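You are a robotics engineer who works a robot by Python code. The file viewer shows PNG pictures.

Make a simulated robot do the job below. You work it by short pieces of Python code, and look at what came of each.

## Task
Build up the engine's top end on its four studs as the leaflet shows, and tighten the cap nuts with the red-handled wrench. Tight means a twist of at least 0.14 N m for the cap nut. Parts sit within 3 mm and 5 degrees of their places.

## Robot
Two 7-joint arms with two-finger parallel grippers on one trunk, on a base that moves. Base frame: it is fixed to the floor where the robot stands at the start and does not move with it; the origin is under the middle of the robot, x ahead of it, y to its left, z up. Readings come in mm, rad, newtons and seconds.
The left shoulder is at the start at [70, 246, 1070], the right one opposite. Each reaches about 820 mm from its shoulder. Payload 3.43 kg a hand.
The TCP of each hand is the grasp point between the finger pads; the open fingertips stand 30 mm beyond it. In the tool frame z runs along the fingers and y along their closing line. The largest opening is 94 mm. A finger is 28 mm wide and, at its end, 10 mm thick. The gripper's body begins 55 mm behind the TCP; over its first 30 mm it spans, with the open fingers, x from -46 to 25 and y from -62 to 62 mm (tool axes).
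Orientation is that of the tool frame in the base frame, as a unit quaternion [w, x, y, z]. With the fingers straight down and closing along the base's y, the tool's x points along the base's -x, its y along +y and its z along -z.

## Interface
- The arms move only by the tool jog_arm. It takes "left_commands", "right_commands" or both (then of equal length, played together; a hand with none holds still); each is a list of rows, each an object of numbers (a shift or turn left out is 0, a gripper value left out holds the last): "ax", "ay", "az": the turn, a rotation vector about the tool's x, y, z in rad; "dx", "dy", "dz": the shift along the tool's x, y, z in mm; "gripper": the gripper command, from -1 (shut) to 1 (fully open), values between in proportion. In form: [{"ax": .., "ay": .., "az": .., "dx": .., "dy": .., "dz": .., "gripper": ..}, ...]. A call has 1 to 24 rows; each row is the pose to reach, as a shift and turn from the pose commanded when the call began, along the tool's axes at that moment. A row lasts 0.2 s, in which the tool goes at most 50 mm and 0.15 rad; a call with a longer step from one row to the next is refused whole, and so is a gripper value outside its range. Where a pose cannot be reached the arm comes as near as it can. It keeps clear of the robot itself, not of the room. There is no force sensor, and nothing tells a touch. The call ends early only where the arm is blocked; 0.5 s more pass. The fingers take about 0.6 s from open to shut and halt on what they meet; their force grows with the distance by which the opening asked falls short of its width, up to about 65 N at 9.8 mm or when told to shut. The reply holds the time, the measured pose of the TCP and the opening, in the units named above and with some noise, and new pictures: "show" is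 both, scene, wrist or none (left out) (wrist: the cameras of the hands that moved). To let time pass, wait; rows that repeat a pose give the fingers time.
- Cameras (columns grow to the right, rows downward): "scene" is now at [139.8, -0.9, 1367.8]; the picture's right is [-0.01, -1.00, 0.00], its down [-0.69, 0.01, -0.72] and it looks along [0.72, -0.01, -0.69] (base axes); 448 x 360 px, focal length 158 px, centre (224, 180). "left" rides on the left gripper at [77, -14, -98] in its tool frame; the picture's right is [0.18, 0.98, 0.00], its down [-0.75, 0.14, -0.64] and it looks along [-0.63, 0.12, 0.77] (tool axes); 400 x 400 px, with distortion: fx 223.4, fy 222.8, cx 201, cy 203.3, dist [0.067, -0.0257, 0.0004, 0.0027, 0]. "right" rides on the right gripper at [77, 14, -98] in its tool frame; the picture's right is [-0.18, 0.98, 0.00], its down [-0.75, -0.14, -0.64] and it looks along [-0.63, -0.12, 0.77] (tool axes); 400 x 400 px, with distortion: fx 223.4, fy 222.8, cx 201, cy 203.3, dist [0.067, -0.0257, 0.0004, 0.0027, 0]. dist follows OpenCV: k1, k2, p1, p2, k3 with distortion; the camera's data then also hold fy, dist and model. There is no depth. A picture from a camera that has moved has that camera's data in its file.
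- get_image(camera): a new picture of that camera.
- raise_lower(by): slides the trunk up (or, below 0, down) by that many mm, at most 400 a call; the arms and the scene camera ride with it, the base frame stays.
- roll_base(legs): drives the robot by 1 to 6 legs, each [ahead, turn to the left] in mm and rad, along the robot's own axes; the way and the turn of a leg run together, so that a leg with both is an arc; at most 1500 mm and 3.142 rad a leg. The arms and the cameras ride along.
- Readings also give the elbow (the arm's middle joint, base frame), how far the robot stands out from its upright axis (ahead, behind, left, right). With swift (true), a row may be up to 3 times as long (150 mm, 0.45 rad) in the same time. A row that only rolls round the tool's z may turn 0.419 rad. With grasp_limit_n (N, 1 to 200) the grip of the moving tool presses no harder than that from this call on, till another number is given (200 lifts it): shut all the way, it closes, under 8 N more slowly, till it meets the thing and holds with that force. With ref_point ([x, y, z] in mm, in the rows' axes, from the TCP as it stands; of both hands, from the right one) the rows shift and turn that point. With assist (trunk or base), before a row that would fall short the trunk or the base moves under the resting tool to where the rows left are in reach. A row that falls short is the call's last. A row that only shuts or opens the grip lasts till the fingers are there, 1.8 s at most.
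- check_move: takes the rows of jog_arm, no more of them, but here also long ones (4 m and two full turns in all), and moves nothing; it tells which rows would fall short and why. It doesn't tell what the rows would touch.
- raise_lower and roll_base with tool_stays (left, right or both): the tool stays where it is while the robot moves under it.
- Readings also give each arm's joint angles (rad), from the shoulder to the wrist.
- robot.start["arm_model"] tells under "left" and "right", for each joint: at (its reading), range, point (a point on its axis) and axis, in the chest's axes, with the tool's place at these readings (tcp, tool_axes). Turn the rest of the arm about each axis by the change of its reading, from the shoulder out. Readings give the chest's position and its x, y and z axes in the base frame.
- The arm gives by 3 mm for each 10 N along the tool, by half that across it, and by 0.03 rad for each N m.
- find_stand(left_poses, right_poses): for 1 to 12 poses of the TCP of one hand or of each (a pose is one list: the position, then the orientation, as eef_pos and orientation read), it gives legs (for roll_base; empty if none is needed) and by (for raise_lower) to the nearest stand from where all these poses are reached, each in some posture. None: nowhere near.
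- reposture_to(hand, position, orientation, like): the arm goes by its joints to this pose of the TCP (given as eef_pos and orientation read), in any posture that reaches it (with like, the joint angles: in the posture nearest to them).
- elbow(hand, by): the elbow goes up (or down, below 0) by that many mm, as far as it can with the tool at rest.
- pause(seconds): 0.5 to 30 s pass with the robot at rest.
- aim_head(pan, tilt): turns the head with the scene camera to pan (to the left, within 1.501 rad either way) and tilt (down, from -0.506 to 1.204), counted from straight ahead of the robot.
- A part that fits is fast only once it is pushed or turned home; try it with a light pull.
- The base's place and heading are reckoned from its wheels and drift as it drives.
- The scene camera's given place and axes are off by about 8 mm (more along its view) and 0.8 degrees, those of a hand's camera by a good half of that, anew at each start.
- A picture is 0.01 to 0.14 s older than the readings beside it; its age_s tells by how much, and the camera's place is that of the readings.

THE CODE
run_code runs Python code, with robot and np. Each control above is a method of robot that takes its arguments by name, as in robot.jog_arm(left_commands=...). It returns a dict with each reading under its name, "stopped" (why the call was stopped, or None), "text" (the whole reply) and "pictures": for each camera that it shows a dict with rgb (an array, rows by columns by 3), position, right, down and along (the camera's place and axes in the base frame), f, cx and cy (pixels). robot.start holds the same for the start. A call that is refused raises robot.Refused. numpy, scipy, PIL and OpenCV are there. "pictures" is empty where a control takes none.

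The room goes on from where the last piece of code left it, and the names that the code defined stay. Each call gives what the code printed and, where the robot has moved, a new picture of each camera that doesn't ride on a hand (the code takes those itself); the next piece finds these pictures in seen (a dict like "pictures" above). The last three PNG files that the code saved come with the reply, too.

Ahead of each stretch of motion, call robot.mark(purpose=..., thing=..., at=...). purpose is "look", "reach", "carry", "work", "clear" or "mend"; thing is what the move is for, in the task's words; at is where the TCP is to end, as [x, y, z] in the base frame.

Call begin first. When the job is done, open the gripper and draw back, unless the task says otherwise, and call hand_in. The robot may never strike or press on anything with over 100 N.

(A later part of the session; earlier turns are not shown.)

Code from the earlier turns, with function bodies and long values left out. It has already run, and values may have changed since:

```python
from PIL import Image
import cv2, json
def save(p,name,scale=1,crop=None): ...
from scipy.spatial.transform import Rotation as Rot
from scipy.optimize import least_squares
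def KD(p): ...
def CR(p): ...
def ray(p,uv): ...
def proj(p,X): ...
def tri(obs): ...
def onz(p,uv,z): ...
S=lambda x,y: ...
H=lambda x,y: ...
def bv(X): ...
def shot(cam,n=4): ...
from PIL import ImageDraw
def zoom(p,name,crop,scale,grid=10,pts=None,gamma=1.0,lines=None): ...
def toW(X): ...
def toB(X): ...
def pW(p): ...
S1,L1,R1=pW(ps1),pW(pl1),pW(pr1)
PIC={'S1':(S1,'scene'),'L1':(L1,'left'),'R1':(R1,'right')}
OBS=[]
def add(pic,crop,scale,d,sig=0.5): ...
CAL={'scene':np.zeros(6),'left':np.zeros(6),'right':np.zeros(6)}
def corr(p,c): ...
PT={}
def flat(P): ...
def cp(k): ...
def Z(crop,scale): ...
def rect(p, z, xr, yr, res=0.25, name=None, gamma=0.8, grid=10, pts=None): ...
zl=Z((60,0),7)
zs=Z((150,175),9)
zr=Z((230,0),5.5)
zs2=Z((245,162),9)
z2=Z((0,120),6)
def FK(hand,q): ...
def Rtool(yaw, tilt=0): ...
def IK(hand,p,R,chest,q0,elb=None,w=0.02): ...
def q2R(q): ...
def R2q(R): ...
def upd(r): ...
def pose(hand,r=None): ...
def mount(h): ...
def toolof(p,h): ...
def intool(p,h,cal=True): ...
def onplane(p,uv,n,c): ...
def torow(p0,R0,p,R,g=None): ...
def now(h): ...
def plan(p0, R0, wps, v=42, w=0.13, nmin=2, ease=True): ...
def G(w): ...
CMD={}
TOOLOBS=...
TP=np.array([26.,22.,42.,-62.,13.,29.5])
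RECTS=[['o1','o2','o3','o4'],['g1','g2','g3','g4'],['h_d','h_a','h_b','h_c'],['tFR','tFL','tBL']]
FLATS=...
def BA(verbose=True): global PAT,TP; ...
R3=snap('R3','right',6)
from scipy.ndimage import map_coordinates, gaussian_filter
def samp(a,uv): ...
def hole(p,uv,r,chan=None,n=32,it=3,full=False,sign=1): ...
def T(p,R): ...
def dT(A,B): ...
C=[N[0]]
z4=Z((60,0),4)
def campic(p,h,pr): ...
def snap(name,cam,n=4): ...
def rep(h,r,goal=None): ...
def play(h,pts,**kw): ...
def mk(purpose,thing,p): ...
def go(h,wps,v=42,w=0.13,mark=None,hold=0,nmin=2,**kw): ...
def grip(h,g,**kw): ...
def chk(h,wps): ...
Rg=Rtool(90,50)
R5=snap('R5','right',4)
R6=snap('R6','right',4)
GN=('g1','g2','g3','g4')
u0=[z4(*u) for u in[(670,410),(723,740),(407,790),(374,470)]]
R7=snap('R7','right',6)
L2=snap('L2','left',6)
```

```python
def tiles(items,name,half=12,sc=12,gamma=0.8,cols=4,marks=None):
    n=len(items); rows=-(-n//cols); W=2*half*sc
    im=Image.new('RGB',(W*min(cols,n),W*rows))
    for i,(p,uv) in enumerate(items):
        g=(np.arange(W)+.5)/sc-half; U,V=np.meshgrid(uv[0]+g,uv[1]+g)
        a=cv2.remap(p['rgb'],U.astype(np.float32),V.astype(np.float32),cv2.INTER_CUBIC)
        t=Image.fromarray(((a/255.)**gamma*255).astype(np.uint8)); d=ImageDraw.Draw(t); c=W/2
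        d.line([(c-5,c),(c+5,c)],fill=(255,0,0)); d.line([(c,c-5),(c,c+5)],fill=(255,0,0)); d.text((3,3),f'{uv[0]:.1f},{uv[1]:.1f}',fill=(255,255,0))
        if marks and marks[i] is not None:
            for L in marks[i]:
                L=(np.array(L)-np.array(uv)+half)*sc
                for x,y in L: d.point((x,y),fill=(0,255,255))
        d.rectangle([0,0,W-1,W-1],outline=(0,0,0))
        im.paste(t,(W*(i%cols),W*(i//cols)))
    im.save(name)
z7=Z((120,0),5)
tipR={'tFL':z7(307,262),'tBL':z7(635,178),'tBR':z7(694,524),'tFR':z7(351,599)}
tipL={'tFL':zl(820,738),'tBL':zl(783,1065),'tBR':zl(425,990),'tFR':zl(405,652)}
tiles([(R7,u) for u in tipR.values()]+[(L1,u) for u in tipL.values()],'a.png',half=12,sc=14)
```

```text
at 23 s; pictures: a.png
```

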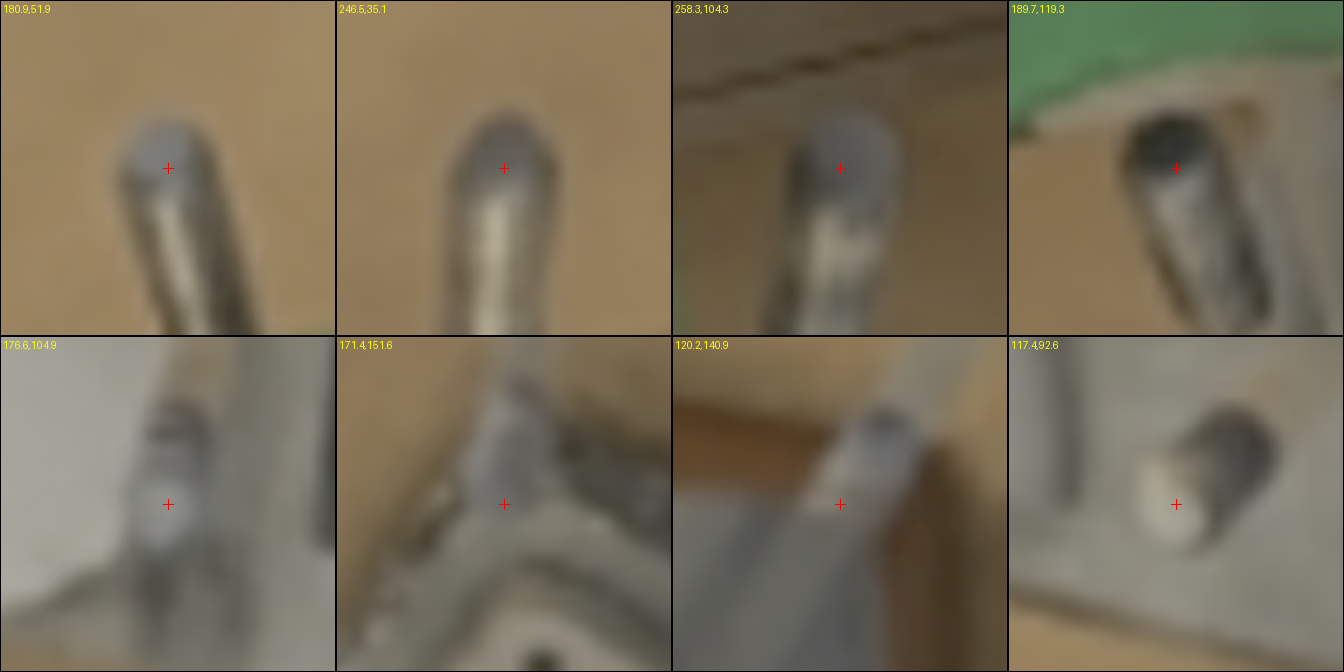

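```python
OBS[:]=[o for o in OBS if not(o[0]=='L1' and o[1] in('tFL','tFR','tBL'))]
for k,u in {'tFL':(180.5,51.1),'tBL':(246.6,34.5),'tBR':(258.9,103.7),'tFR':(189.1,118.1)}.items(): OBS.append(('R7',k,np.array(u),0.4))
for k,u in {'tFL':(176.3,105.3),'tFR':(117.3,92.3)}.items(): OBS.append(('L1',k,np.array(u),0.4))
OBS.append(('L1','tBL',np.array((171.4,150.3)),0.8))
GC=(-1,1,0)
for k,u in zip(GN,u0):
    c=hole(R7,u,5.2,GC,sign=1); print(k,c); OBS.append(('R7','x'+k,c,0.2))
zL=Z((20,20),6)
for k,u in {'g1':(551,645),'g2':(177,572),'g3':(81,190),'g4':(523,290)}.items():
    c=hole(L2,zL(*u),4.4,GC); print(k,c,zL(*u)); OBS.append(('L1','x'+k,c,0.25))
z6=Z((60,0),4)
for k,u in {'o2':(622,205),'o3':(404,258),'o4':(381,47)}.items():
    c=hole(R6,z6(*u),3.4,(1,0,0)); print(k,c,z6(*u)); OBS.append(('R6',k,c,0.3))
for k,u in {'o2':(433,71),'o3':(200,130)}.items():
    uu=Z((100,0),4)(*u); c=hole(R3,uu,3.8,(1,0,0)); print(k,c,uu); OBS.append(('R3',k,c,0.3))
OBS.append(('R7','h_a',np.array(z7(1056,683)),0.4))
print('L2 vs L1',hole(L1,z2(1047,262),1.6),hole(L2,z2(1047,262),1.6))
RECTS[3]=['tFR','tFL','tBL','tBR']; RECTS.append(['xg1','xg2','xg3','xg4']); FLATS[3]=['tFR','tFL','tBL','tBR']
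for k in('tFR',): PT.pop(k,None)
SIGE=[0.7,0.0025]
def BA(verbose=True):
    global TP
    from collections import Counter
    cnt=Counter(o[1] for o in OBS); names=[k for k in cnt if cnt[k]>1 or any(k in g for g in FLATS)]
    def init(k):
        if k in PT: return PT[k]
        ob=[(cp(o[0]),o[2]) for o in OBS if o[1]==k]
        if len(ob)>1: return tri(ob)[0]
        g=[g for g in FLATS if k in g][0]; return onz(*ob[0],np.mean([PT[j][2] for j in g if j in PT]))
    X0=[init(k) for k in names]
    idx={k:i for i,k in enumerate(names)}; cams=['scene','left','right']; pics=[k for k in PIC if any(o[0]==k and o[1] in idx for o in OBS)]
    byp={k:[o for o in OBS if o[0]==k and o[1] in idx] for k in pics}; n0=24
    def unpack(x): return {c:x[6*i:6*i+6] for i,c in enumerate(cams)}, x[18:24], x[n0:n0+6*len(pics)].reshape(-1,6), x[n0+6*len(pics):].reshape(-1,3)
    def f(x,show=False):
        C,tp,E,X=unpack(x); res=[]
        for c in cams:
            s=1 if c=='scene' else .55
            res+=list(C[c][:3]/(np.array([5,5,10])*s))+list(C[c][3:]/(0.009*s))
        res+=[(tp[0]-26)/1.5,(tp[4]-13)/1.,(tp[5]-29.5)/0.7]
        for h in('left','right'):
            q=corr(intool(R1,h,False),C[h])
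            XX=[(tp[0],o[1]*tp[1+o[2]],tp[3]) if o[0]=='s' else (o[2]*tp[4],o[1]*47.1,tp[5]) for o in TOOLOBS[h]]
            e=proj(q,XX)-np.array([o[3] for o in TOOLOBS[h]])
            res+=list((e/np.array([0.4 if o[0]=='s' else 1.2 for o in TOOLOBS[h]])[:,None]).ravel())
        for i,k in enumerate(pics):
            res+=list(E[i][:3]/SIGE[0])+list(E[i][3:]/SIGE[1])
            q=corr(PIC[k][0],C[PIC[k][1]]+E[i])
            e=proj(q,X[[idx[o[1]] for o in byp[k]]])-np.array([o[2] for o in byp[k]])
            if show: print(k,'rms',np.sqrt((e**2).mean()).round(2),'E',E[i][:3],np.degrees(E[i][3:]),[(o[1],ee.round(1)) for o,ee in zip(byp[k],e) if np.abs(ee).max()>2*o[3]])
            res+=list((e/np.array([o[3] for o in byp[k]])[:,None]).ravel())
        for grp in FLATS:
            z=np.array([X[idx[k]][2] for k in grp if k in idx]); res+=list((z-z.mean())/0.3) if len(z) else []
        for g in RECTS:
            for i,j,dd in[(0,1,58),(1,2,52),(2,3,58),(3,0,52),(0,2,np.hypot(58,52)),(1,3,np.hypot(58,52))]:
                if g[i] in idx and g[j] in idx: res.append((np.linalg.norm(X[idx[g[i]]]-X[idx[g[j]]])-dd)/0.1)
        return np.array(res)
    x0=np.concatenate([CAL[c] for c in cams]+[TP,np.zeros(6*len(pics))]+X0)
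    s=least_squares(f,x0,loss='soft_l1',f_scale=2,x_scale='jac',max_nfev=25)
    C,tp,E,X=unpack(s.x); f(s.x,verbose); TP=tp.copy()
    for c in cams: CAL[c]=C[c].copy()
    for k,i in idx.items(): PT[k]=X[i].copy()
    if verbose:
        for c in cams: print(c,C[c][:3],np.degrees(C[c][3:]))
    return s
BA()
for k in('tFR','tFL','tBL','tBR','xg1','xg2','xg3','xg4','o1','o2','o3','o4','pist','footR','benchBL'): print(k,PT[k])
```

```text
g1 [227.04 102.8 ]
g2 [240.28 185.18]
g3 [161.54 197.61]
g4 [153.39 118.03]
g1 [111.47 126.86] (111.33333333333333, 127.0)
g2 [ 48.64 115.08] (49.0, 114.83333333333333)
g3 [32.9  51.15] (33.0, 51.16666666666667)
g4 [106.89  67.86] (106.66666666666667, 67.83333333333334)
o2 [215.05  50.98] (215.0, 50.75)
o3 [160.64  63.89] (160.5, 64.0)
o4 [154.79  11.43] (154.75, 11.25)
o2 [207.69  17.32] (207.75, 17.25)
o3 [149.31  32.34] (149.5, 32.0)
L2 vs L1 [174.15 163.44] [174.13 163.45]
S1 rms 0.24 E [ 0.08 -0.02  0.07] [ 0.01  0.02 -0.05] []
L1 rms 0.26 E [-0.17 -0.2  -0.27] [0.   0.07 0.03] []
R1 rms 0.16 E [ 0.01  0.01 -0.64] [ 0.1  -0.03  0.06] []
R2 rms 0.15 E [-0.07 -0.42 -0.34] [ 0.12 -0.05  0.04] []
R3 rms 0.04 E [ 0.26 -0.17 -0.49] [ 0.05  0.04 -0.08] []
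R4 rms 0.03 E [0.02 0.14 0.38] [-0.04  0.01  0.01] []
R6 rms 0.04 E [ 0.51 -0.16 -0.08] [0.03 0.08 0.07] []
R7 rms 0.09 E [0.35 0.01 0.43] [-0.08  0.03  0.11] []
scene [ 4.27 -1.22 18.52] [ 0.11  0.2  -0.91]
left [ 2.07 -1.54 -3.25] [-0.09  0.37  0.35]
right [2.92 2.37 0.99] [ 0.24 -0.11  0.55]
tFR [ 383.92   86.71 1033.7 ]
tFL [ 384.14  144.7  1033.71]
tBL [ 436.13  144.53 1033.69]
tBR [ 435.94   86.52 1033.73]
xg1 [ 412.86   83.08 1048.32]
xg2 [ 412.71   25.07 1048.51]
xg3 [ 360.7    25.24 1048.4 ]
xg4 [ 360.86   83.23 1048.42]
o1 [ 340.4  -268.5   752.34]
o2 [ 340.21 -326.5   752.29]
o3 [ 288.21 -326.32  752.37]
o4 [ 288.4  -268.33  752.37]
pist [407.44 115.29 923.41]
footR [341.77  15.82 747.64]
benchBL [779.19 271.35 743.87]
at 23 s; pictures: none, as the robot has not moved
```

```python
p7=CMD['right'][0].copy()
go('right',[(p7+(18,35,0),Rg),(p7+(23.25,61.46,-5),Rg)],v=25,mark=('carry','green gasket'))
R8=snap('R8','right',6); L3=snap('L3','left',6)
ST_=('tBL','tBR','tFR','tFL')
pr_=proj(cp('R8'),[PT[k] for k in ST_]); pl_=proj(cp('L3'),[PT[k] for k in ST_])
tiles([(R8,u) for u in pr_]+[(L3,u) for u in pl_],'a.png',half=12,sc=14)
zoom(L3,'l.png',(60,20,260,180),6,grid=10)
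```

```text
right cmd [ 409.75   80.46 1064.  ] width 73.7 q [2.304, 0.531, 1.168, 1.944, 2.463, 0.688, -0.81] elbow [ 273. -367. 1234.] chest z 1067.0 stopped None
   eef-cmd [-0.52  1.71  1.5  -0.24  0.06 -0.3 ] cam-cmd [-0.17  0.82 -0.67 -0.08  0.16 -0.26]
at 24 s; pictures: scene, a.png, l.png
```

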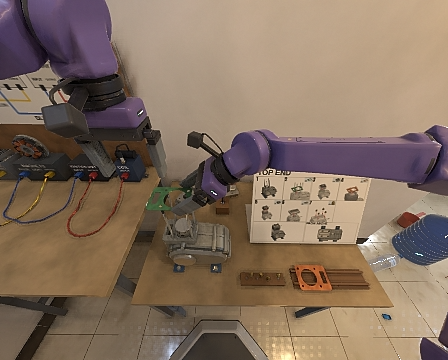

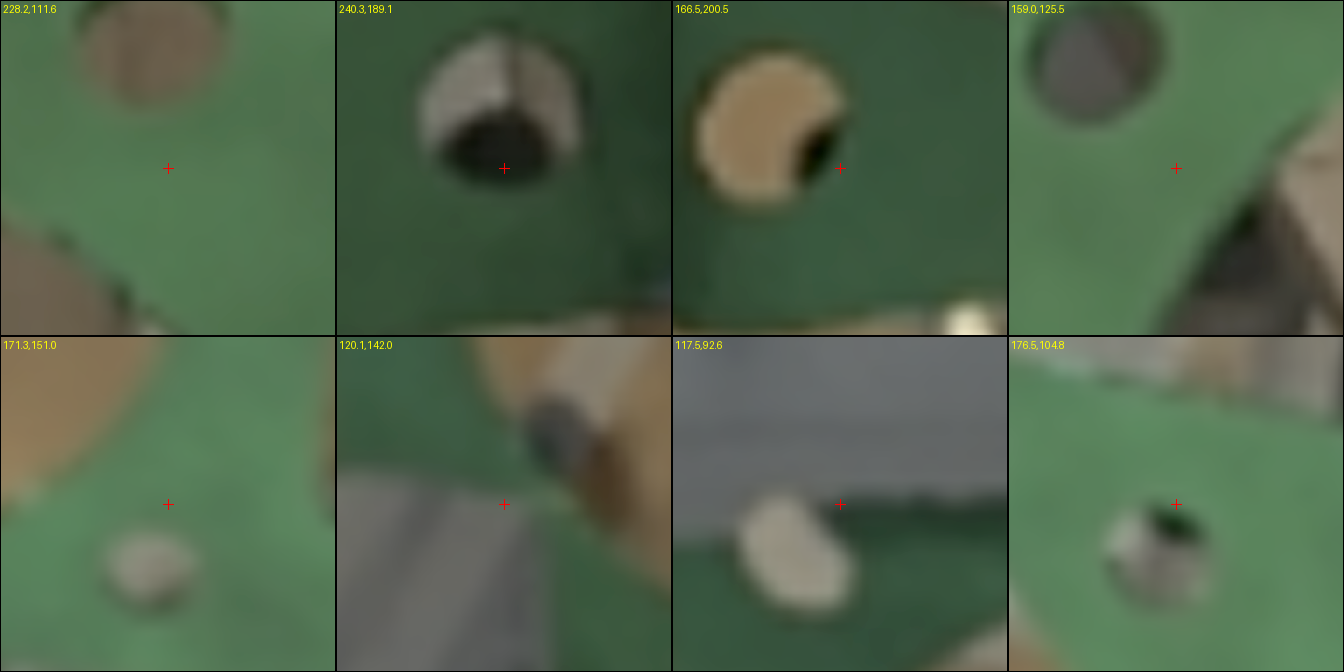

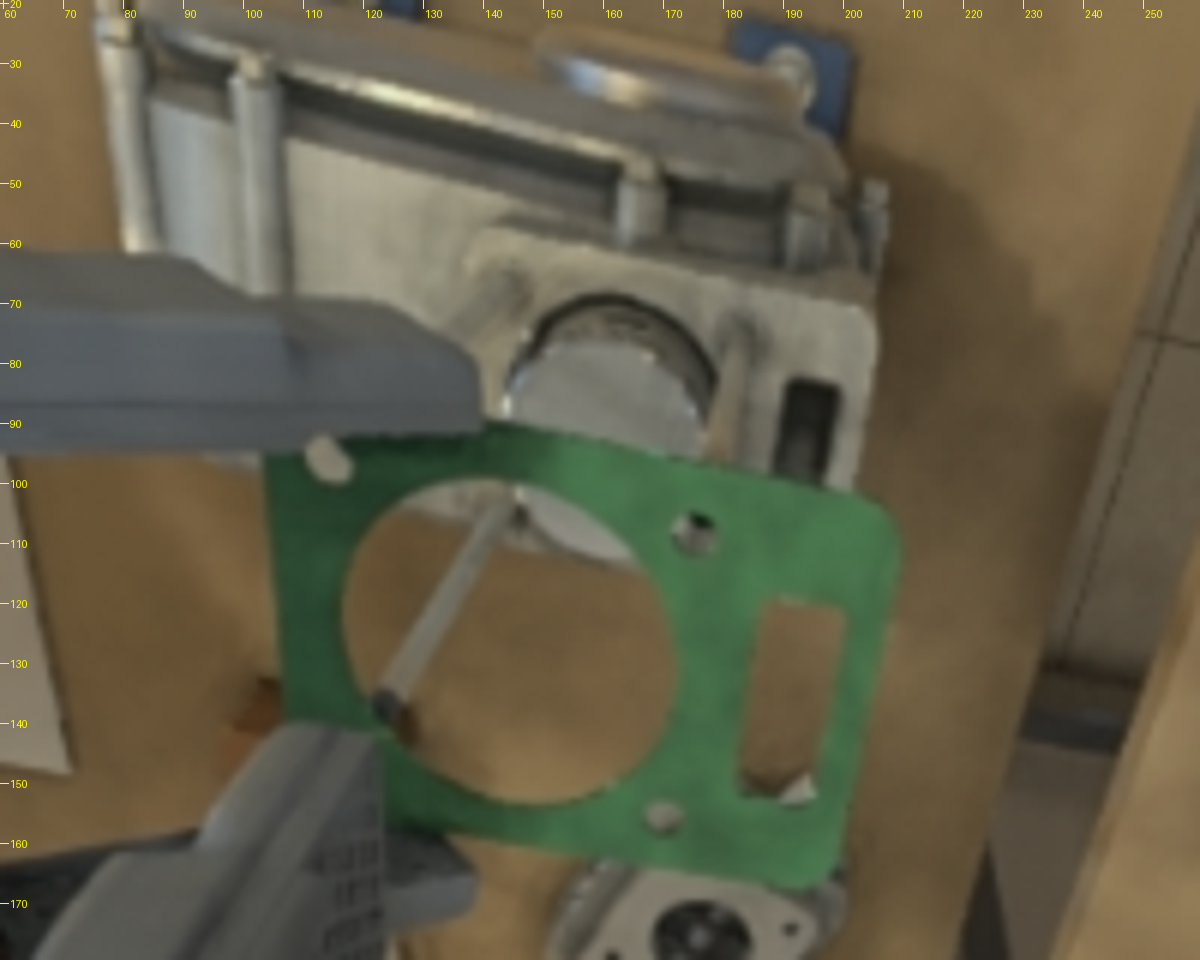

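```python
def edgefit(p,model,pose0,chan=None,free=(0,1,2,3,4,5),rng=(3,2,1.5),prior=None,mask=None,name=None,crop=None,sc=5):
    """model: list of (X (n,3), normal (n,3), sign); pose0 4x4 part->frame of p. Sub-pixel edge fit."""
    views=p if isinstance(p,list) else [p]
    X=np.vstack([m[0] for m in model]); Nn=np.vstack([m[1] for m in model])
    Tc=pose0.copy(); x=np.zeros(6); free=list(free)
    def TT(x): return T(pose0[:3,3]+x[:3],Rot.from_rotvec(x[3:]).as_matrix()@pose0[:3,:3])
    ap=lambda M,X:X@M[:3,:3].T+M[:3,3]
    Tn=np.cross([0,0,1.],Nn)
    for rg in rng:
        M=TT(x); data=[]
        for vi,v in enumerate(views):
            a=v['rgb'].astype(float); u=proj(v,ap(M,X)); t=proj(v,ap(M,X+0.1*Tn))-u; n=np.c_[t[:,1],-t[:,0]]; n/=np.linalg.norm(n,axis=1)[:,None]
            s=np.arange(-rg-1,rg+1.01,0.1); uv=u[:,None,:]+n[:,None,:]*s[None,:,None]
            ch=[a@np.array(chan,float)] if chan is not None else [a@np.array([.299,.587,.114])]
            g=np.sqrt(sum(gaussian_filter(np.gradient(samp(c,uv),axis=1),(0,3))**2 for c in ch))*10
            g2=g[:,10:-10]; k=g2.argmax(1); st=g2.max(1); ok=(k>0)&(k<g2.shape[1]-1)&(st>3)&(u[:,0]>3)&(u[:,0]<396)&(u[:,1]>3)&(u[:,1]<396)
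            if mask: ok&=mask[vi](X,u) if isinstance(mask,list) else mask(X,u)
            data.append((v,ok,u+n*s[10:-10][k][:,None],n,np.minimum(st/12,1)))
        def f(y):
            xx=x.copy(); xx[free]=y; M=TT(xx); r=[]
            for v,ok,e,n,w in data: r+=list((((proj(v,ap(M,X[ok]))-e[ok])*n[ok]).sum(1))*w[ok]/0.3)
            if prior is not None: r+=list(xx/np.array(prior))
            return r
        s_=least_squares(f,x[free],loss='cauchy',x_scale='jac'); x[free]=s_.x
    M=TT(x); print('edgefit n',[int(d[1].sum()) for d in data],'med res px',(np.median(np.abs(s_.fun))*0.3).round(2),'pos',M[:3,3],'rot',np.degrees(Rot.from_matrix(M[:3,:3]).as_euler('xyz')))
    if name:
        ims=[]
        for v,ok,e,n,w in data:
            u=proj(v,ap(M,X)); c=crop or (int(max(u[:,0].min()-12,0)),int(max(u[:,1].min()-12,0)),int(min(u[:,0].max()+12,400)),int(min(u[:,1].max()+12,400)))
            im=Image.fromarray(((v['rgb']/255.)**0.7*255).astype(np.uint8)).crop(c); im=im.resize((im.width*sc,im.height*sc),Image.BICUBIC); d=ImageDraw.Draw(im)
            for (a_,b_),o in zip((u+.5-c[:2])*sc,ok): d.ellipse([a_-1,b_-1,a_+1,b_+1],fill=(0,255,255) if o else (255,0,255))
            ims.append(im)
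        out=Image.new('RGB',(sum(i.width for i in ims),max(i.height for i in ims))); xo=0
        for i in ims: out.paste(i,(xo,0)); xo+=i.width
        out.save(name)
    return M
def circ(cx,cy,r,n,z=0):
    t=np.arange(n)*2*np.pi/n; N=np.c_[np.cos(t),np.sin(t),0*t]; return (N*r+[cx,cy,z],N)
def line(a,b,n,z=0):
    a=np.array(a,float);b=np.array(b,float); t=np.linspace(0,1,n)[:,None]; P=a+(b-a)*t; d=(b-a)/np.linalg.norm(b-a)
    return (np.c_[P,np.full(n,z)],np.tile([d[1],-d[0],0],(n,1)))
HOLES=np.array([[26,29,0],[26,-29,0],[-26,-29,0],[-26,29,0.]])  # BL,BR,FR,FL ; slot toward +y
def plate(rb=28.2,rh=3.55,w=37.1,y0=-39.5,y1=63.1,slot=True,outer=True):
    m=[circ(h[0],h[1],rh,16) for h in HOLES]
    if rb: m.append(circ(0,0,rb,60))
    if outer: m+=[line((w,y0+11),(w,y1-11),20),line((-w,y0+11),(-w,y1-11),20),line((-w+11,y0),(w-11,y0),14),line((-w+11,y1),(w-11,y1),14)]
    if slot: m+=[line((-14,41.2),(14,41.2),8),line((-14,55.6),(14,55.6),8),line((19,45),(19,52),3),line((-19,45),(-19,52),3)]
    return m
M7=edgefit([cp('R7'),corr(PIC['L2'][0],CAL['left'])],plate(),T((386.78,54.16,1048.4),np.eye(3)),name='a.png')
M8=edgefit([cp('R8'),cp('L3')],plate(),T((410.03,115.62,1043.4),np.eye(3)),name='b.png')
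for nm,M in(('R7',M7),('L2',M7),('R8',M8),('L3',M8)):
    print(nm,end=' '); edgefit(cp(nm),plate(),M,free=(0,1,5))
for nm,M in(('R7',M7),('R8',M8)):
    print(nm,end=' '); edgefit(cp(nm),plate(),M)
print('studs',np.mean([PT[k] for k in ST_],0))
```

```text
edgefit n [193, 197] med res px 0.3 pos [ 386.61   54.35 1049.01] rot [ 0.63  0.09 -0.28]
edgefit n [202, 171] med res px 0.29 pos [ 409.93  115.48 1044.76] rot [-0.19  0.3   0.03]
R7 edgefit n [193] med res px 0.22 pos [ 386.41   54.25 1049.01] rot [ 0.63  0.09 -0.06]
L2 edgefit n [197] med res px 0.19 pos [ 386.88   54.39 1049.01] rot [ 0.63  0.09 -0.2 ]
R8 edgefit n [201] med res px 0.29 pos [ 409.8   115.46 1044.76] rot [-0.19  0.3   0.08]
L3 edgefit n [176] med res px 0.2 pos [ 410.29  115.54 1044.76] rot [-0.19  0.3  -0.57]
R7 edgefit n [195] med res px 0.22 pos [ 386.39   54.14 1049.31] rot [ 0.47 -0.39 -0.07]
R8 edgefit n [200] med res px 0.21 pos [ 409.65  115.73 1043.89] rot [ 0.34  0.37 -0.05]
studs [ 410.03  115.62 1033.71]
at 24 s; pictures: a.png, b.png
```

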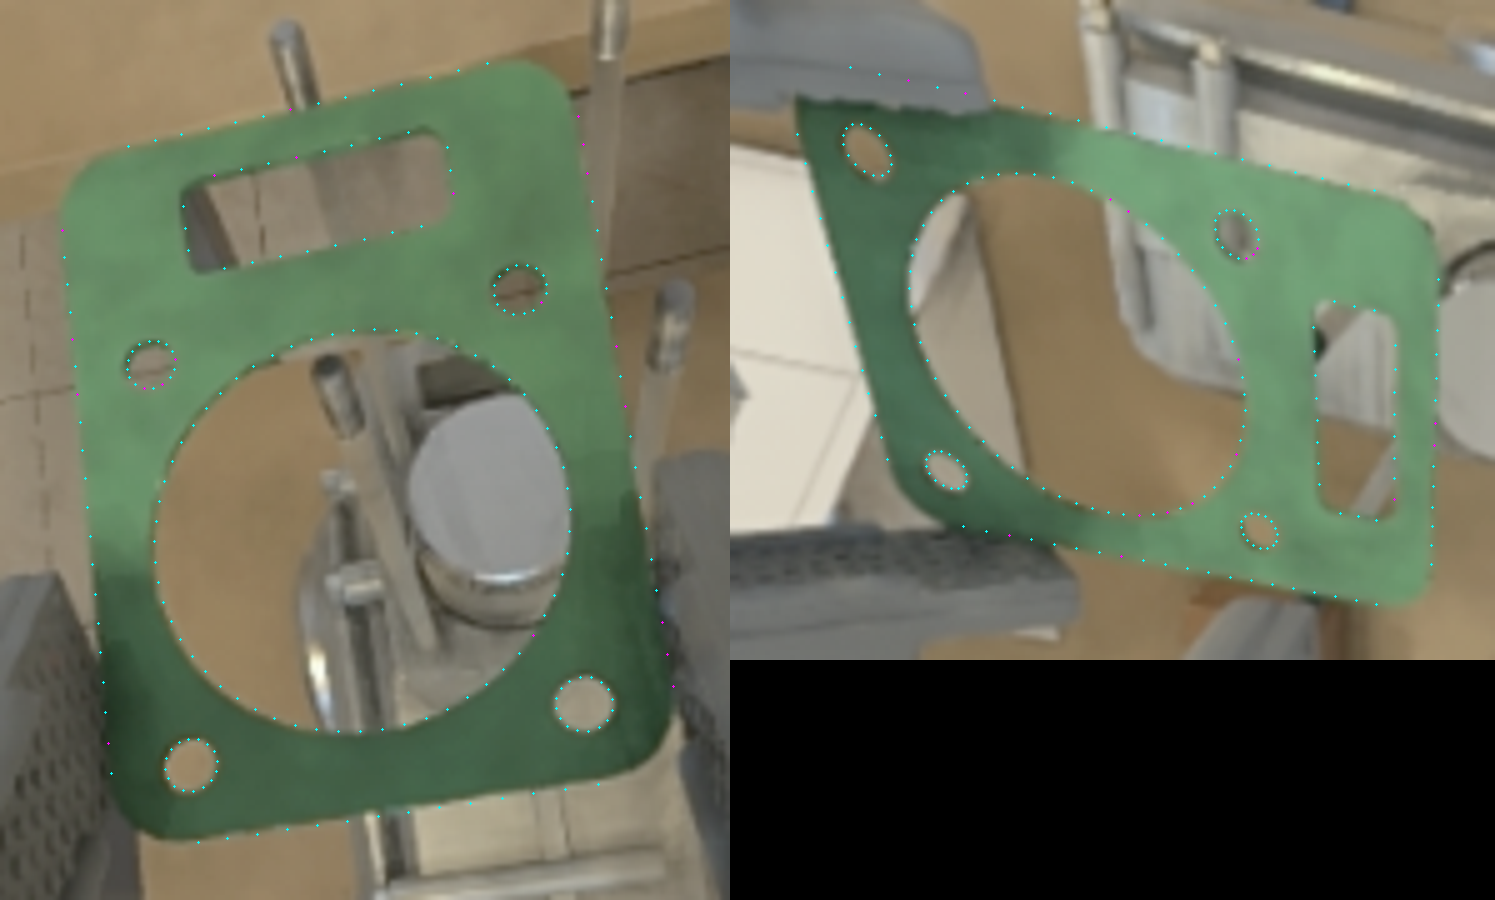

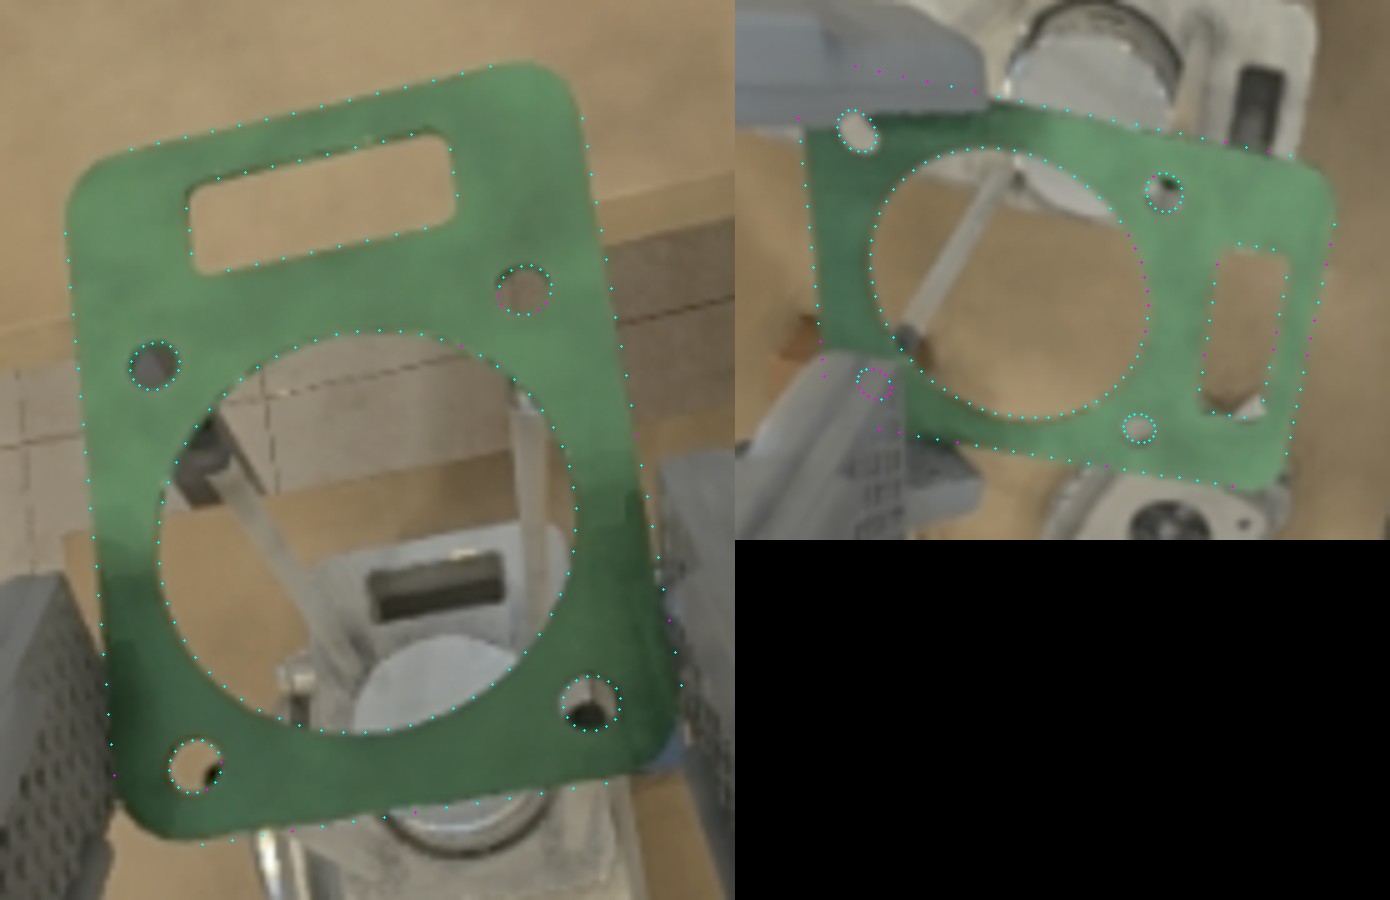

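```python
p8=CMD['right'][0].copy()
go('right',[(p8+(0,0,-17),Rg)],v=5,mark=('carry','green gasket'))
R9=snap('R9','right',4); L4=snap('L4','left',4)
M9=edgefit([cp('R9'),cp('L4')],plate(),T((410.03,115.62,1027),np.eye(3)),name='b.png')
M9=edgefit([cp('R9')],plate(),M9)
```

```text
right cmd [ 409.75   80.46 1047.  ] width 73.7 q [2.278, 0.534, 1.152, 1.969, 2.447, 0.646, -0.806] elbow [ 279. -370. 1228.] chest z 1067.0 stopped None
   eef-cmd [-0.12 -0.98  0.6  -0.1   0.09  0.07] cam-cmd [-0.45  0.11 -0.24 -0.13 -0.   -0.14]
edgefit n [187, 173] med res px 0.31 pos [ 409.81  115.18 1028.08] rot [-0.31 -0.   -0.01]
edgefit n [183] med res px 0.25 pos [ 409.69  115.72 1026.82] rot [ 0.26  0.63 -0.09]
at 25 s; pictures: scene, b.png
```

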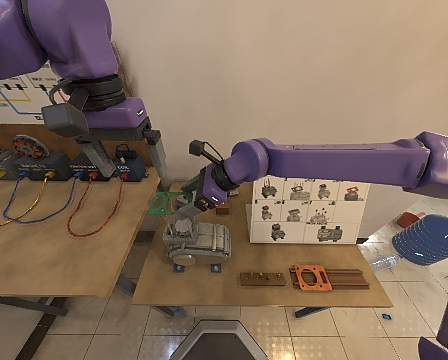

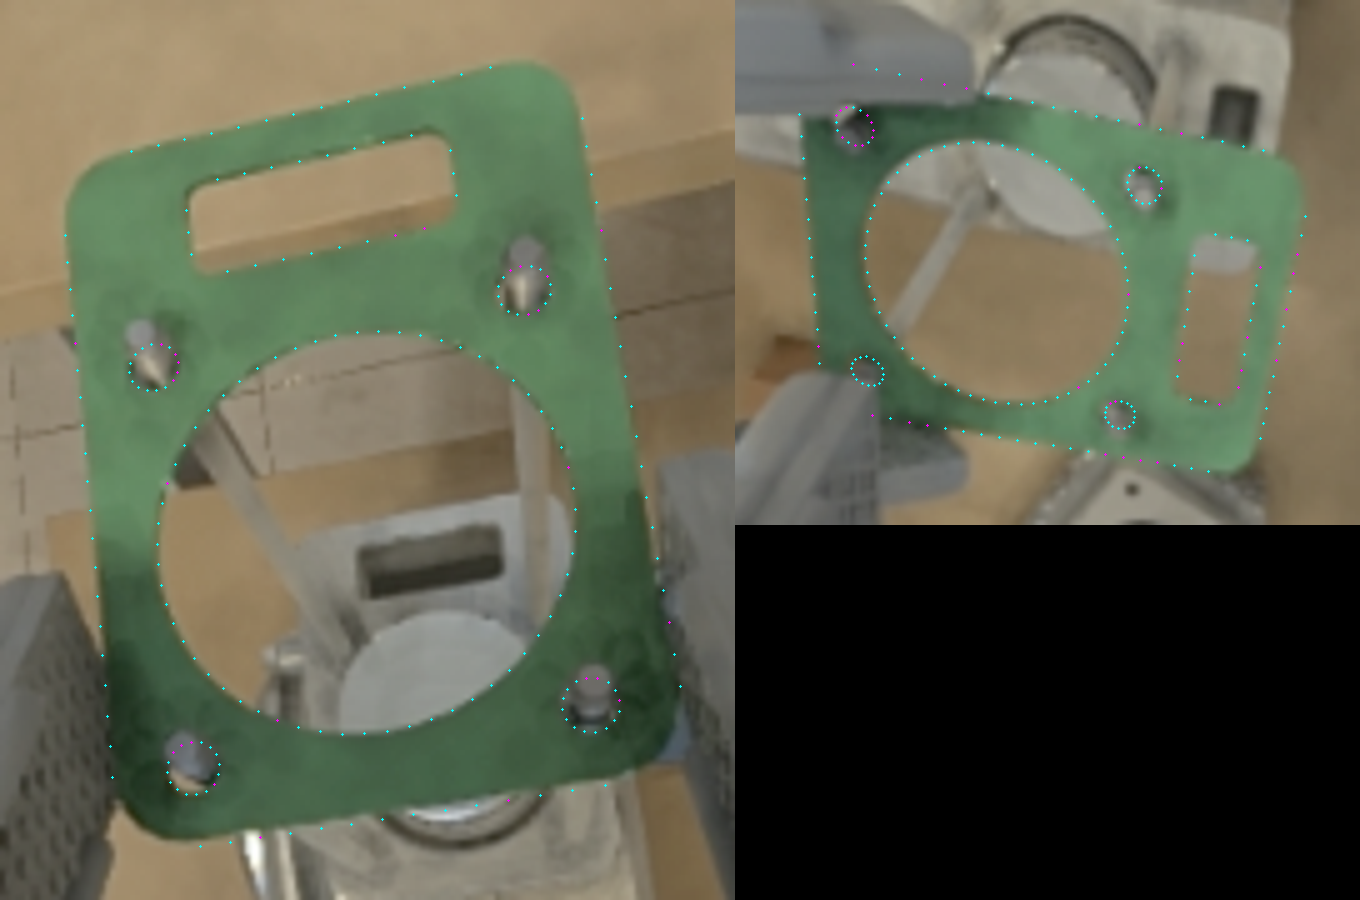

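```python
zoom(R9,'a.png',(160,120,240,195),10)
slot=[line((-14,41.2),(14,41.2),12),line((-14,55.6),(14,55.6),12),line((19,44),(19,53),6),line((-19,44),(-19,53),6)]
deck=plate(rb=0,slot=False)[4:]+slot
for z in(888,893,898):
    MD=edgefit([cp('L1')],deck,T((410.03,115.62,z),np.eye(3)),free=(0,1,2,5),name='b.png',sc=8)
MD=edgefit([cp('L1'),cp('R9'),cp('R8')],slot+[deck[3]],MD,free=(0,1,2),name='c.png',sc=8)
```

```text
edgefit n [94] med res px 0.15 pos [411.64 114.94 885.32] rot [ 0.    0.   -0.14]
edgefit n [94] med res px 0.15 pos [411.64 114.94 885.24] rot [ 0.    0.   -0.14]
edgefit n [94] med res px 0.15 pos [411.62 114.94 885.34] rot [ 0.    0.   -0.15]
edgefit n [50, 50, 49] med res px 0.2 pos [409.96 114.61 892.88] rot [ 0.    0.   -0.15]
at 25 s; pictures: a.png, b.png, c.png
```

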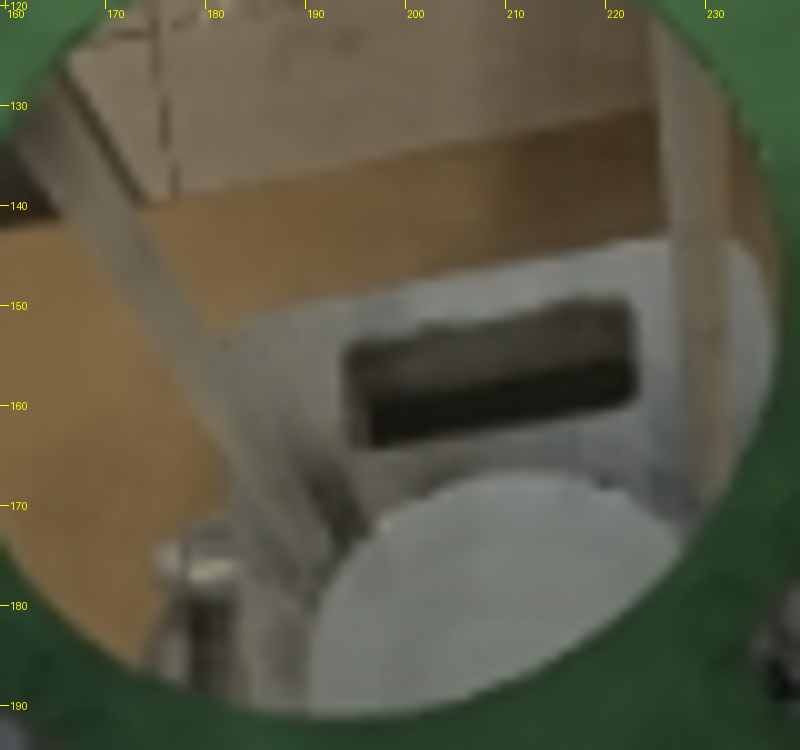

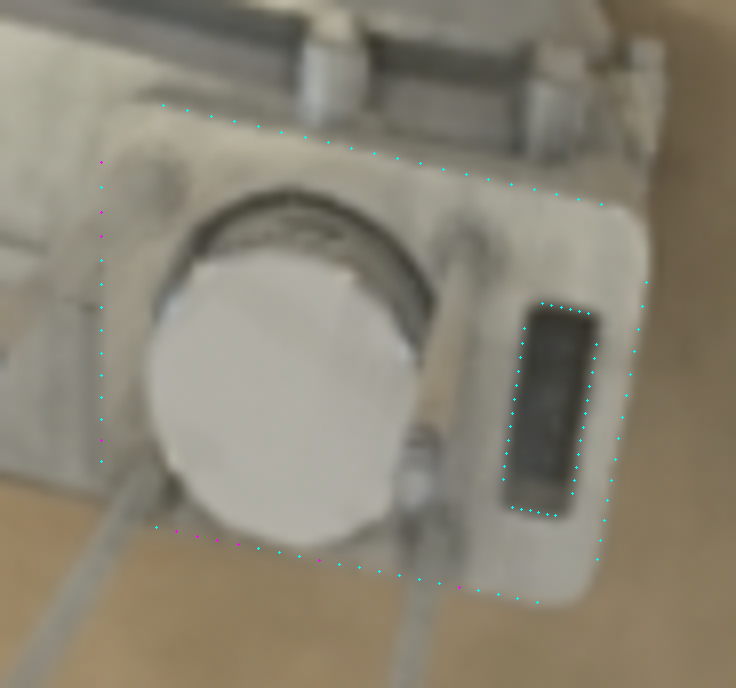

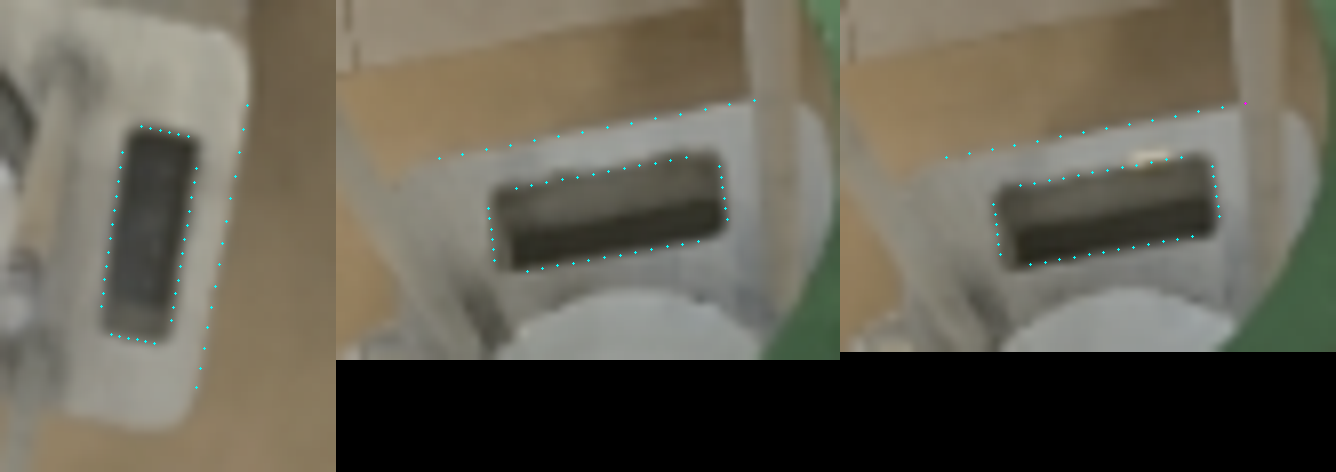

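```python
p9=CMD['right'][0].copy()
go('right',[(p9+(0,-0.6,-118),Rg)],v=13,mark=('carry','green gasket'))
R10=snap('R10','right',4); L5=snap('L5','left',4)
M10=edgefit([cp('R10')],plate(),T((409.7,115.1,909),np.eye(3)),name='b.png',crop=(90,0,330,260),sc=4)
zoom(L5,'l.png',(60,20,260,180),5,grid=10)
```

```text
right cmd [409.75  79.86 929.  ] width 73.7 q [2.086, 0.482, 1.012, 2.023, 2.382, 0.368, -0.812] elbow [ 311. -356. 1186.] chest z 1068.0 stopped None
   eef-cmd [-1.4   0.94 -0.9  -0.1   0.09  0.07] cam-cmd [-0.12  0.27 -1.78 -0.07  0.13 -0.02]
edgefit n [125] med res px 0.34 pos [409.98 114.78 911.91] rot [-0.66  2.12  1.68]
at 28 s; pictures: scene, b.png, l.png
```

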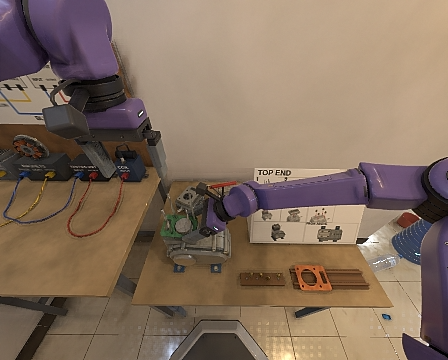

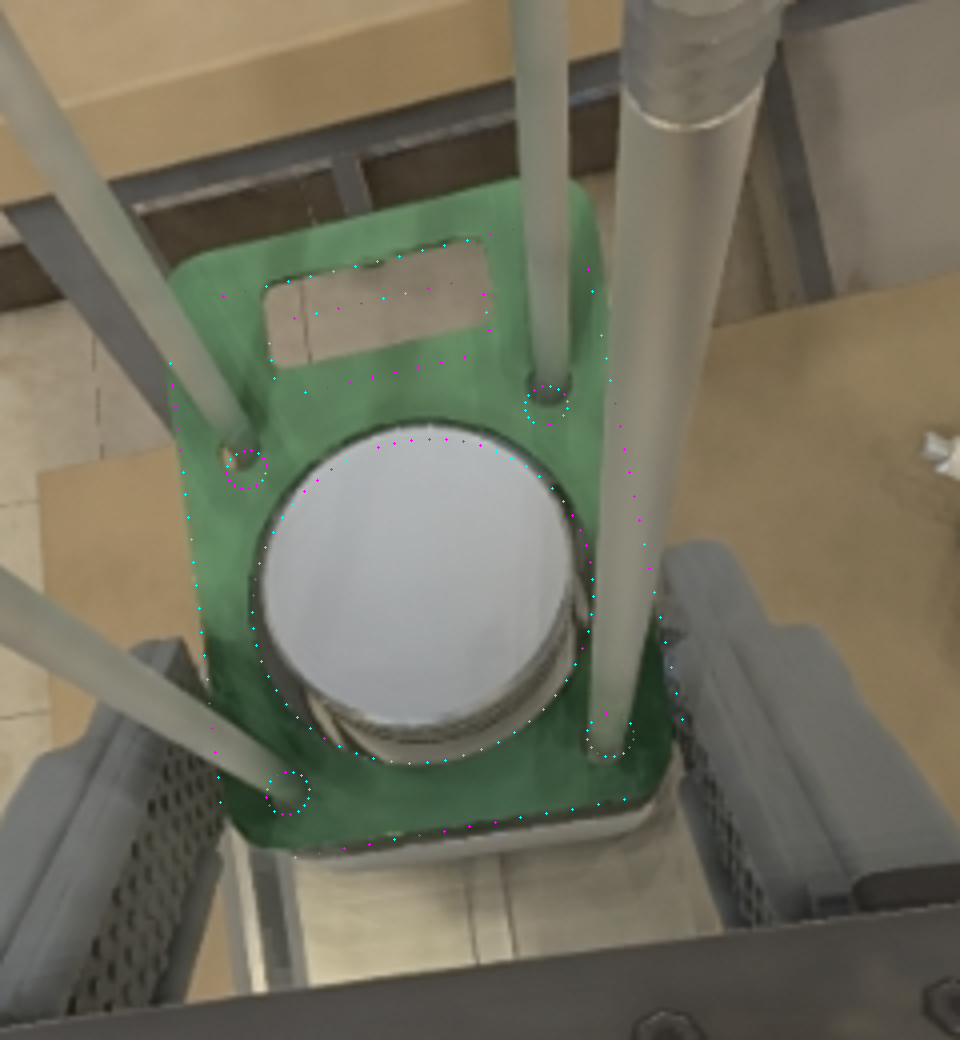

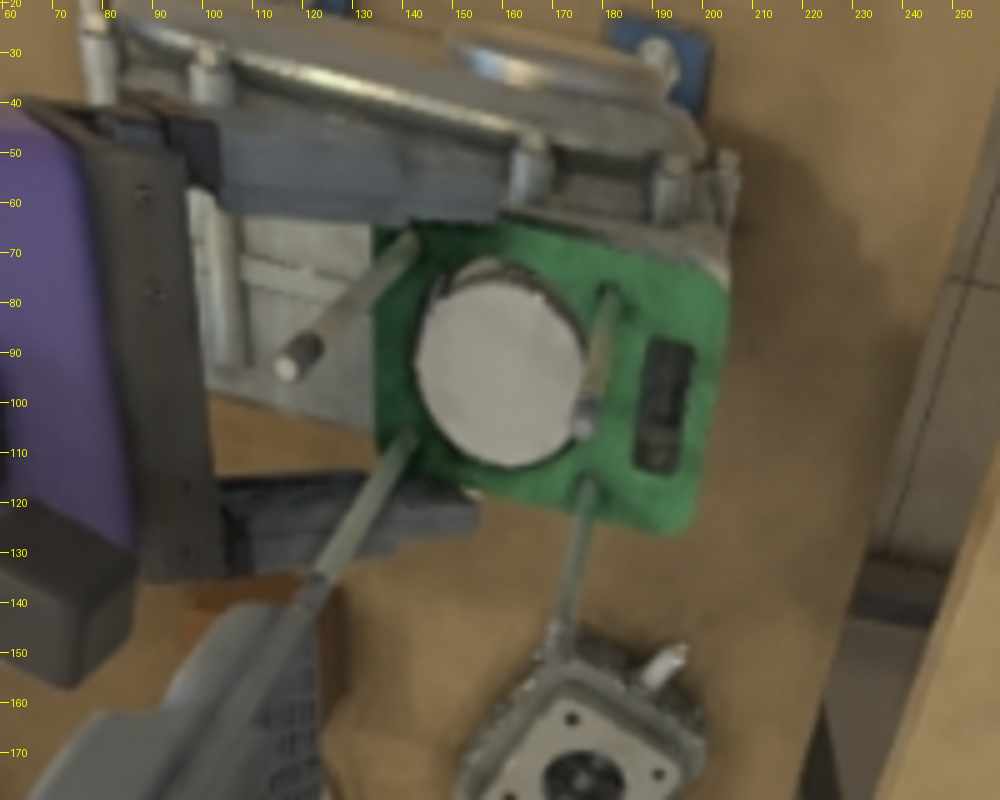

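```python
for a0 in(8,12):
    M10=edgefit([cp('R10'),cp('L5')],plate()[4:],T((409.7,115.1,909+22*np.radians(a0)),Rot.from_euler('x',a0,degrees=True).as_matrix()),rng=(4,3,2,1.5),name='b.png',sc=4)
```

```text
edgefit n [111, 117] med res px 0.25 pos [410.16 113.96 911.87] rot [9.7  0.78 0.42]
edgefit n [112, 118] med res px 0.25 pos [410.15 113.96 911.87] rot [9.7  0.78 0.41]
at 28 s; pictures: b.png
```

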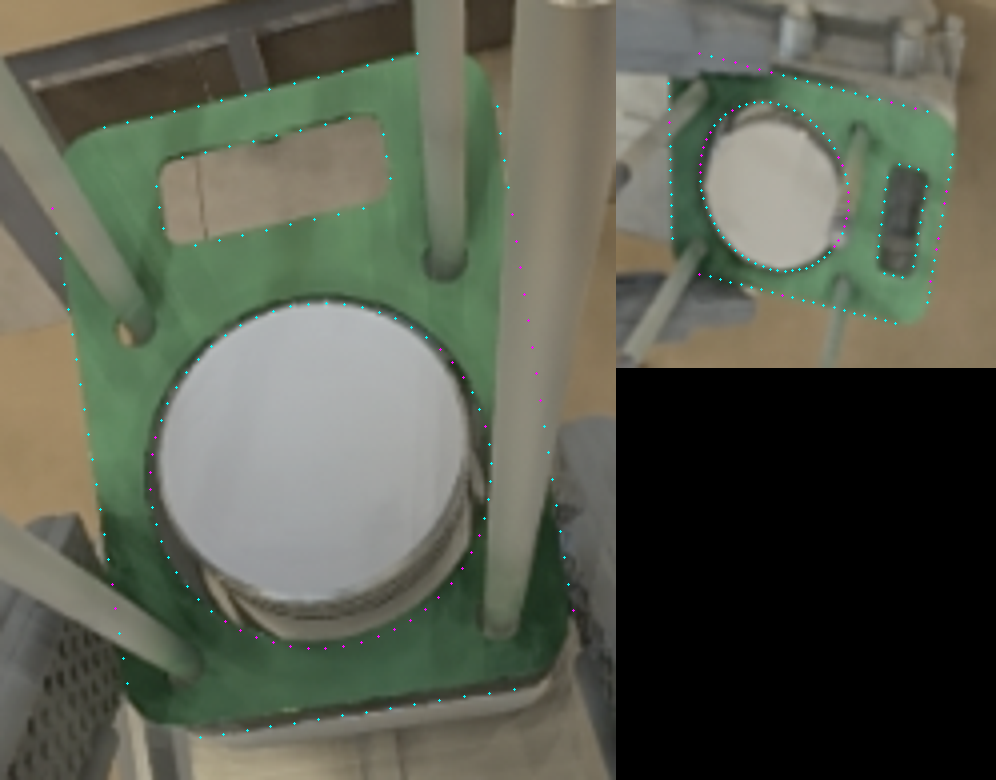

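```python
mk('clear','green gasket',CMD['right'][0]+(0,-70,60))
grip('right',G(90))
R11=snap('R11','right',4); L6=snap('L6','left',4)
M11=edgefit([cp('R11'),cp('L6')],plate()[4:],T((410,114.8,895),np.eye(3)),rng=(4,3,2,1.5),name='b.png',sc=5)
```

```text
right cmd [409.75  79.86 929.  ] width 89.6 q [2.086, 0.483, 1.011, 2.023, 2.382, 0.37, -0.813] elbow [ 311. -356. 1186.] chest z 1068.0 stopped None
   eef-cmd [-0.31 -0.43  0.5  -0.07  0.13 -0.01] cam-cmd [-1.13 -0.42 -1.17 -0.08  0.15 -0.02]
edgefit n [95, 106] med res px 0.48 pos [410.14 116.44 894.39] rot [-2.53 -0.3  -0.14]
at 29 s; pictures: scene, b.png
```

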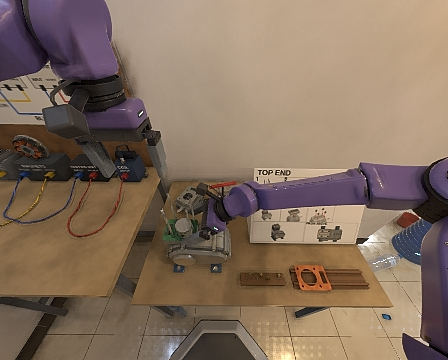

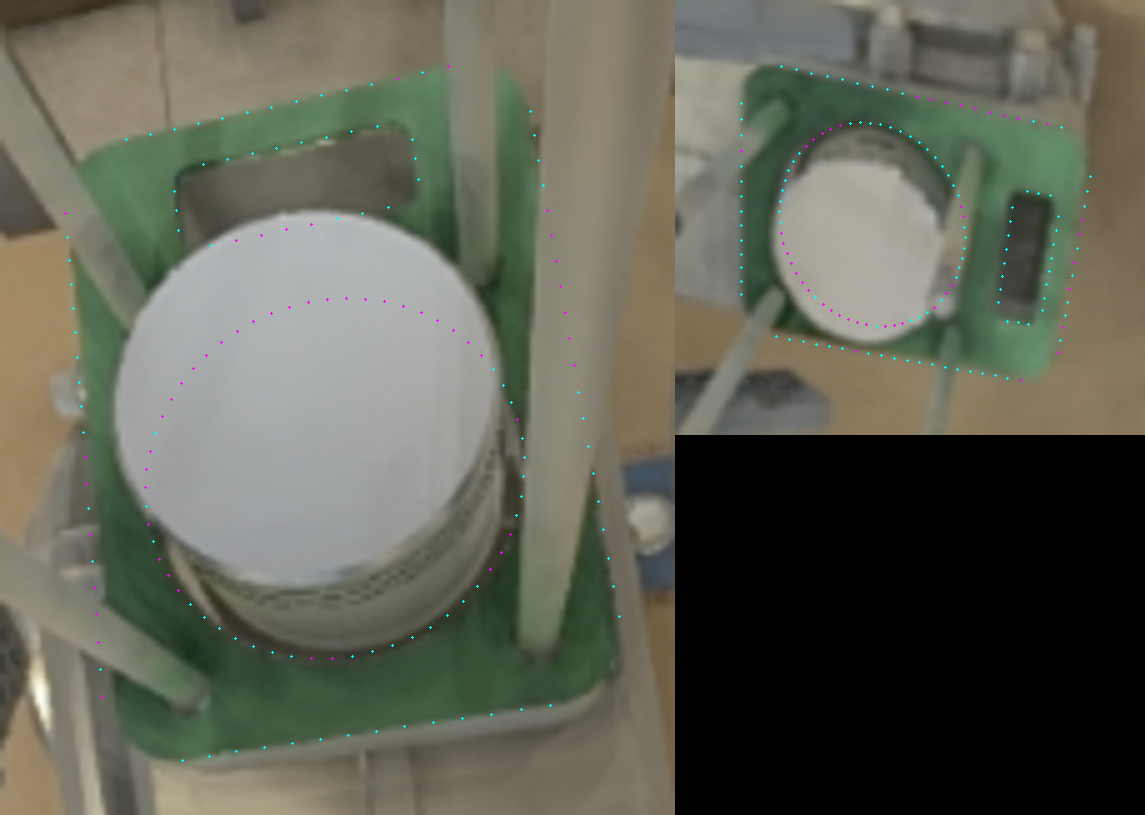

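```python
pl_=plate()
mk1=lambda X,u:~((X[:,1]>-15)&(np.hypot(X[:,0],X[:,1])<45))&~((X[:,0]>30))
mk2=lambda X,u:~((X[:,0]>0)&(np.hypot(X[:,0],X[:,1])<30))
M11=edgefit([cp('R11'),cp('L6')],pl_[4:],T((410,114.8,892),np.eye(3)),rng=(2,1.5,1.2),name='b.png',sc=5,mask=[mk1,mk2])
za2=Z((0,120),6)
for z in(820,825,830): print(z,onz(cp('L1'),z2(103,355),z),onz(cp('L1'),z2(147,458),z))
print('leaf TL',tri([(cp('S1'),zs2(85,55)),(cp('R1'),H(488,436))]))
print('leaf TR',tri([(cp('S1'),zs2(1155,72)),(cp('R1'),H(33,501))]))
print('handle R',tri([(cp('S1'),zs(775,70)),(cp('R1'),zr(198,1040))]))
print({k:PT[k].round(1) for k in('leafBL','leafBR','standBL','blkFRb','blkFRt','cov_a','h_a','h_b','h_c','h_d')})
print('wall',onz(cp('R1'),zr(930,985),0), onz(cp('S1'),(360,238),0), onz(cp('S1'),(147,241),0))
zoom(S1,'s.png',(100,150,420,320),4,grid=20)
```

```text
edgefit n [45, 93] med res px 0.21 pos [410.68 114.94 890.29] rot [2.87 0.41 0.45]
820 [ 687.66 -214.06  820.  ] [ 739.83 -213.3   820.  ]
825 [ 683.52 -210.    825.  ] [ 735.11 -209.26  825.  ]
830 [ 679.37 -205.95  830.  ] [ 730.39 -205.21  830.  ]
leaf TL (array([ 588.52, -114.63, 1000.99]), [array([0., 0.]), array([0., 0.])])
leaf TR (array([ 592.22, -545.7 ,  994.23]), [array([-0.3,  0.1]), array([-0.5,  0.3])])
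handle R (array([610.14, -57.34, 905.59]), [array([0.1, 0.1]), array([0.1, 0.2])])
{'leafBL': array([ 435.3, -112.4,  746.5]), 'leafBR': array([ 431.1, -529.8,  747.2]), 'standBL': array([ 627.3, -113.6,  743.9]), 'blkFRb': array([568.7, -33.5, 743.9]), 'blkFRt': array([572.9, -33.4, 783.6]), 'cov_a': array([691.9, -52. , 747.9]), 'h_a': array([589.7, 144.9, 797.4]), 'h_b': array([613.2, 191.2, 797.4]), 'h_c': array([664.9, 165. , 797.4]), 'h_d': array([641.4, 118.6, 797.4])}
wall [1412.57  984.37    0.  ] [  823.98 -1256.32     0.  ] [787.14 650.65   0.  ]
at 29 s; pictures: b.png, s.png
```

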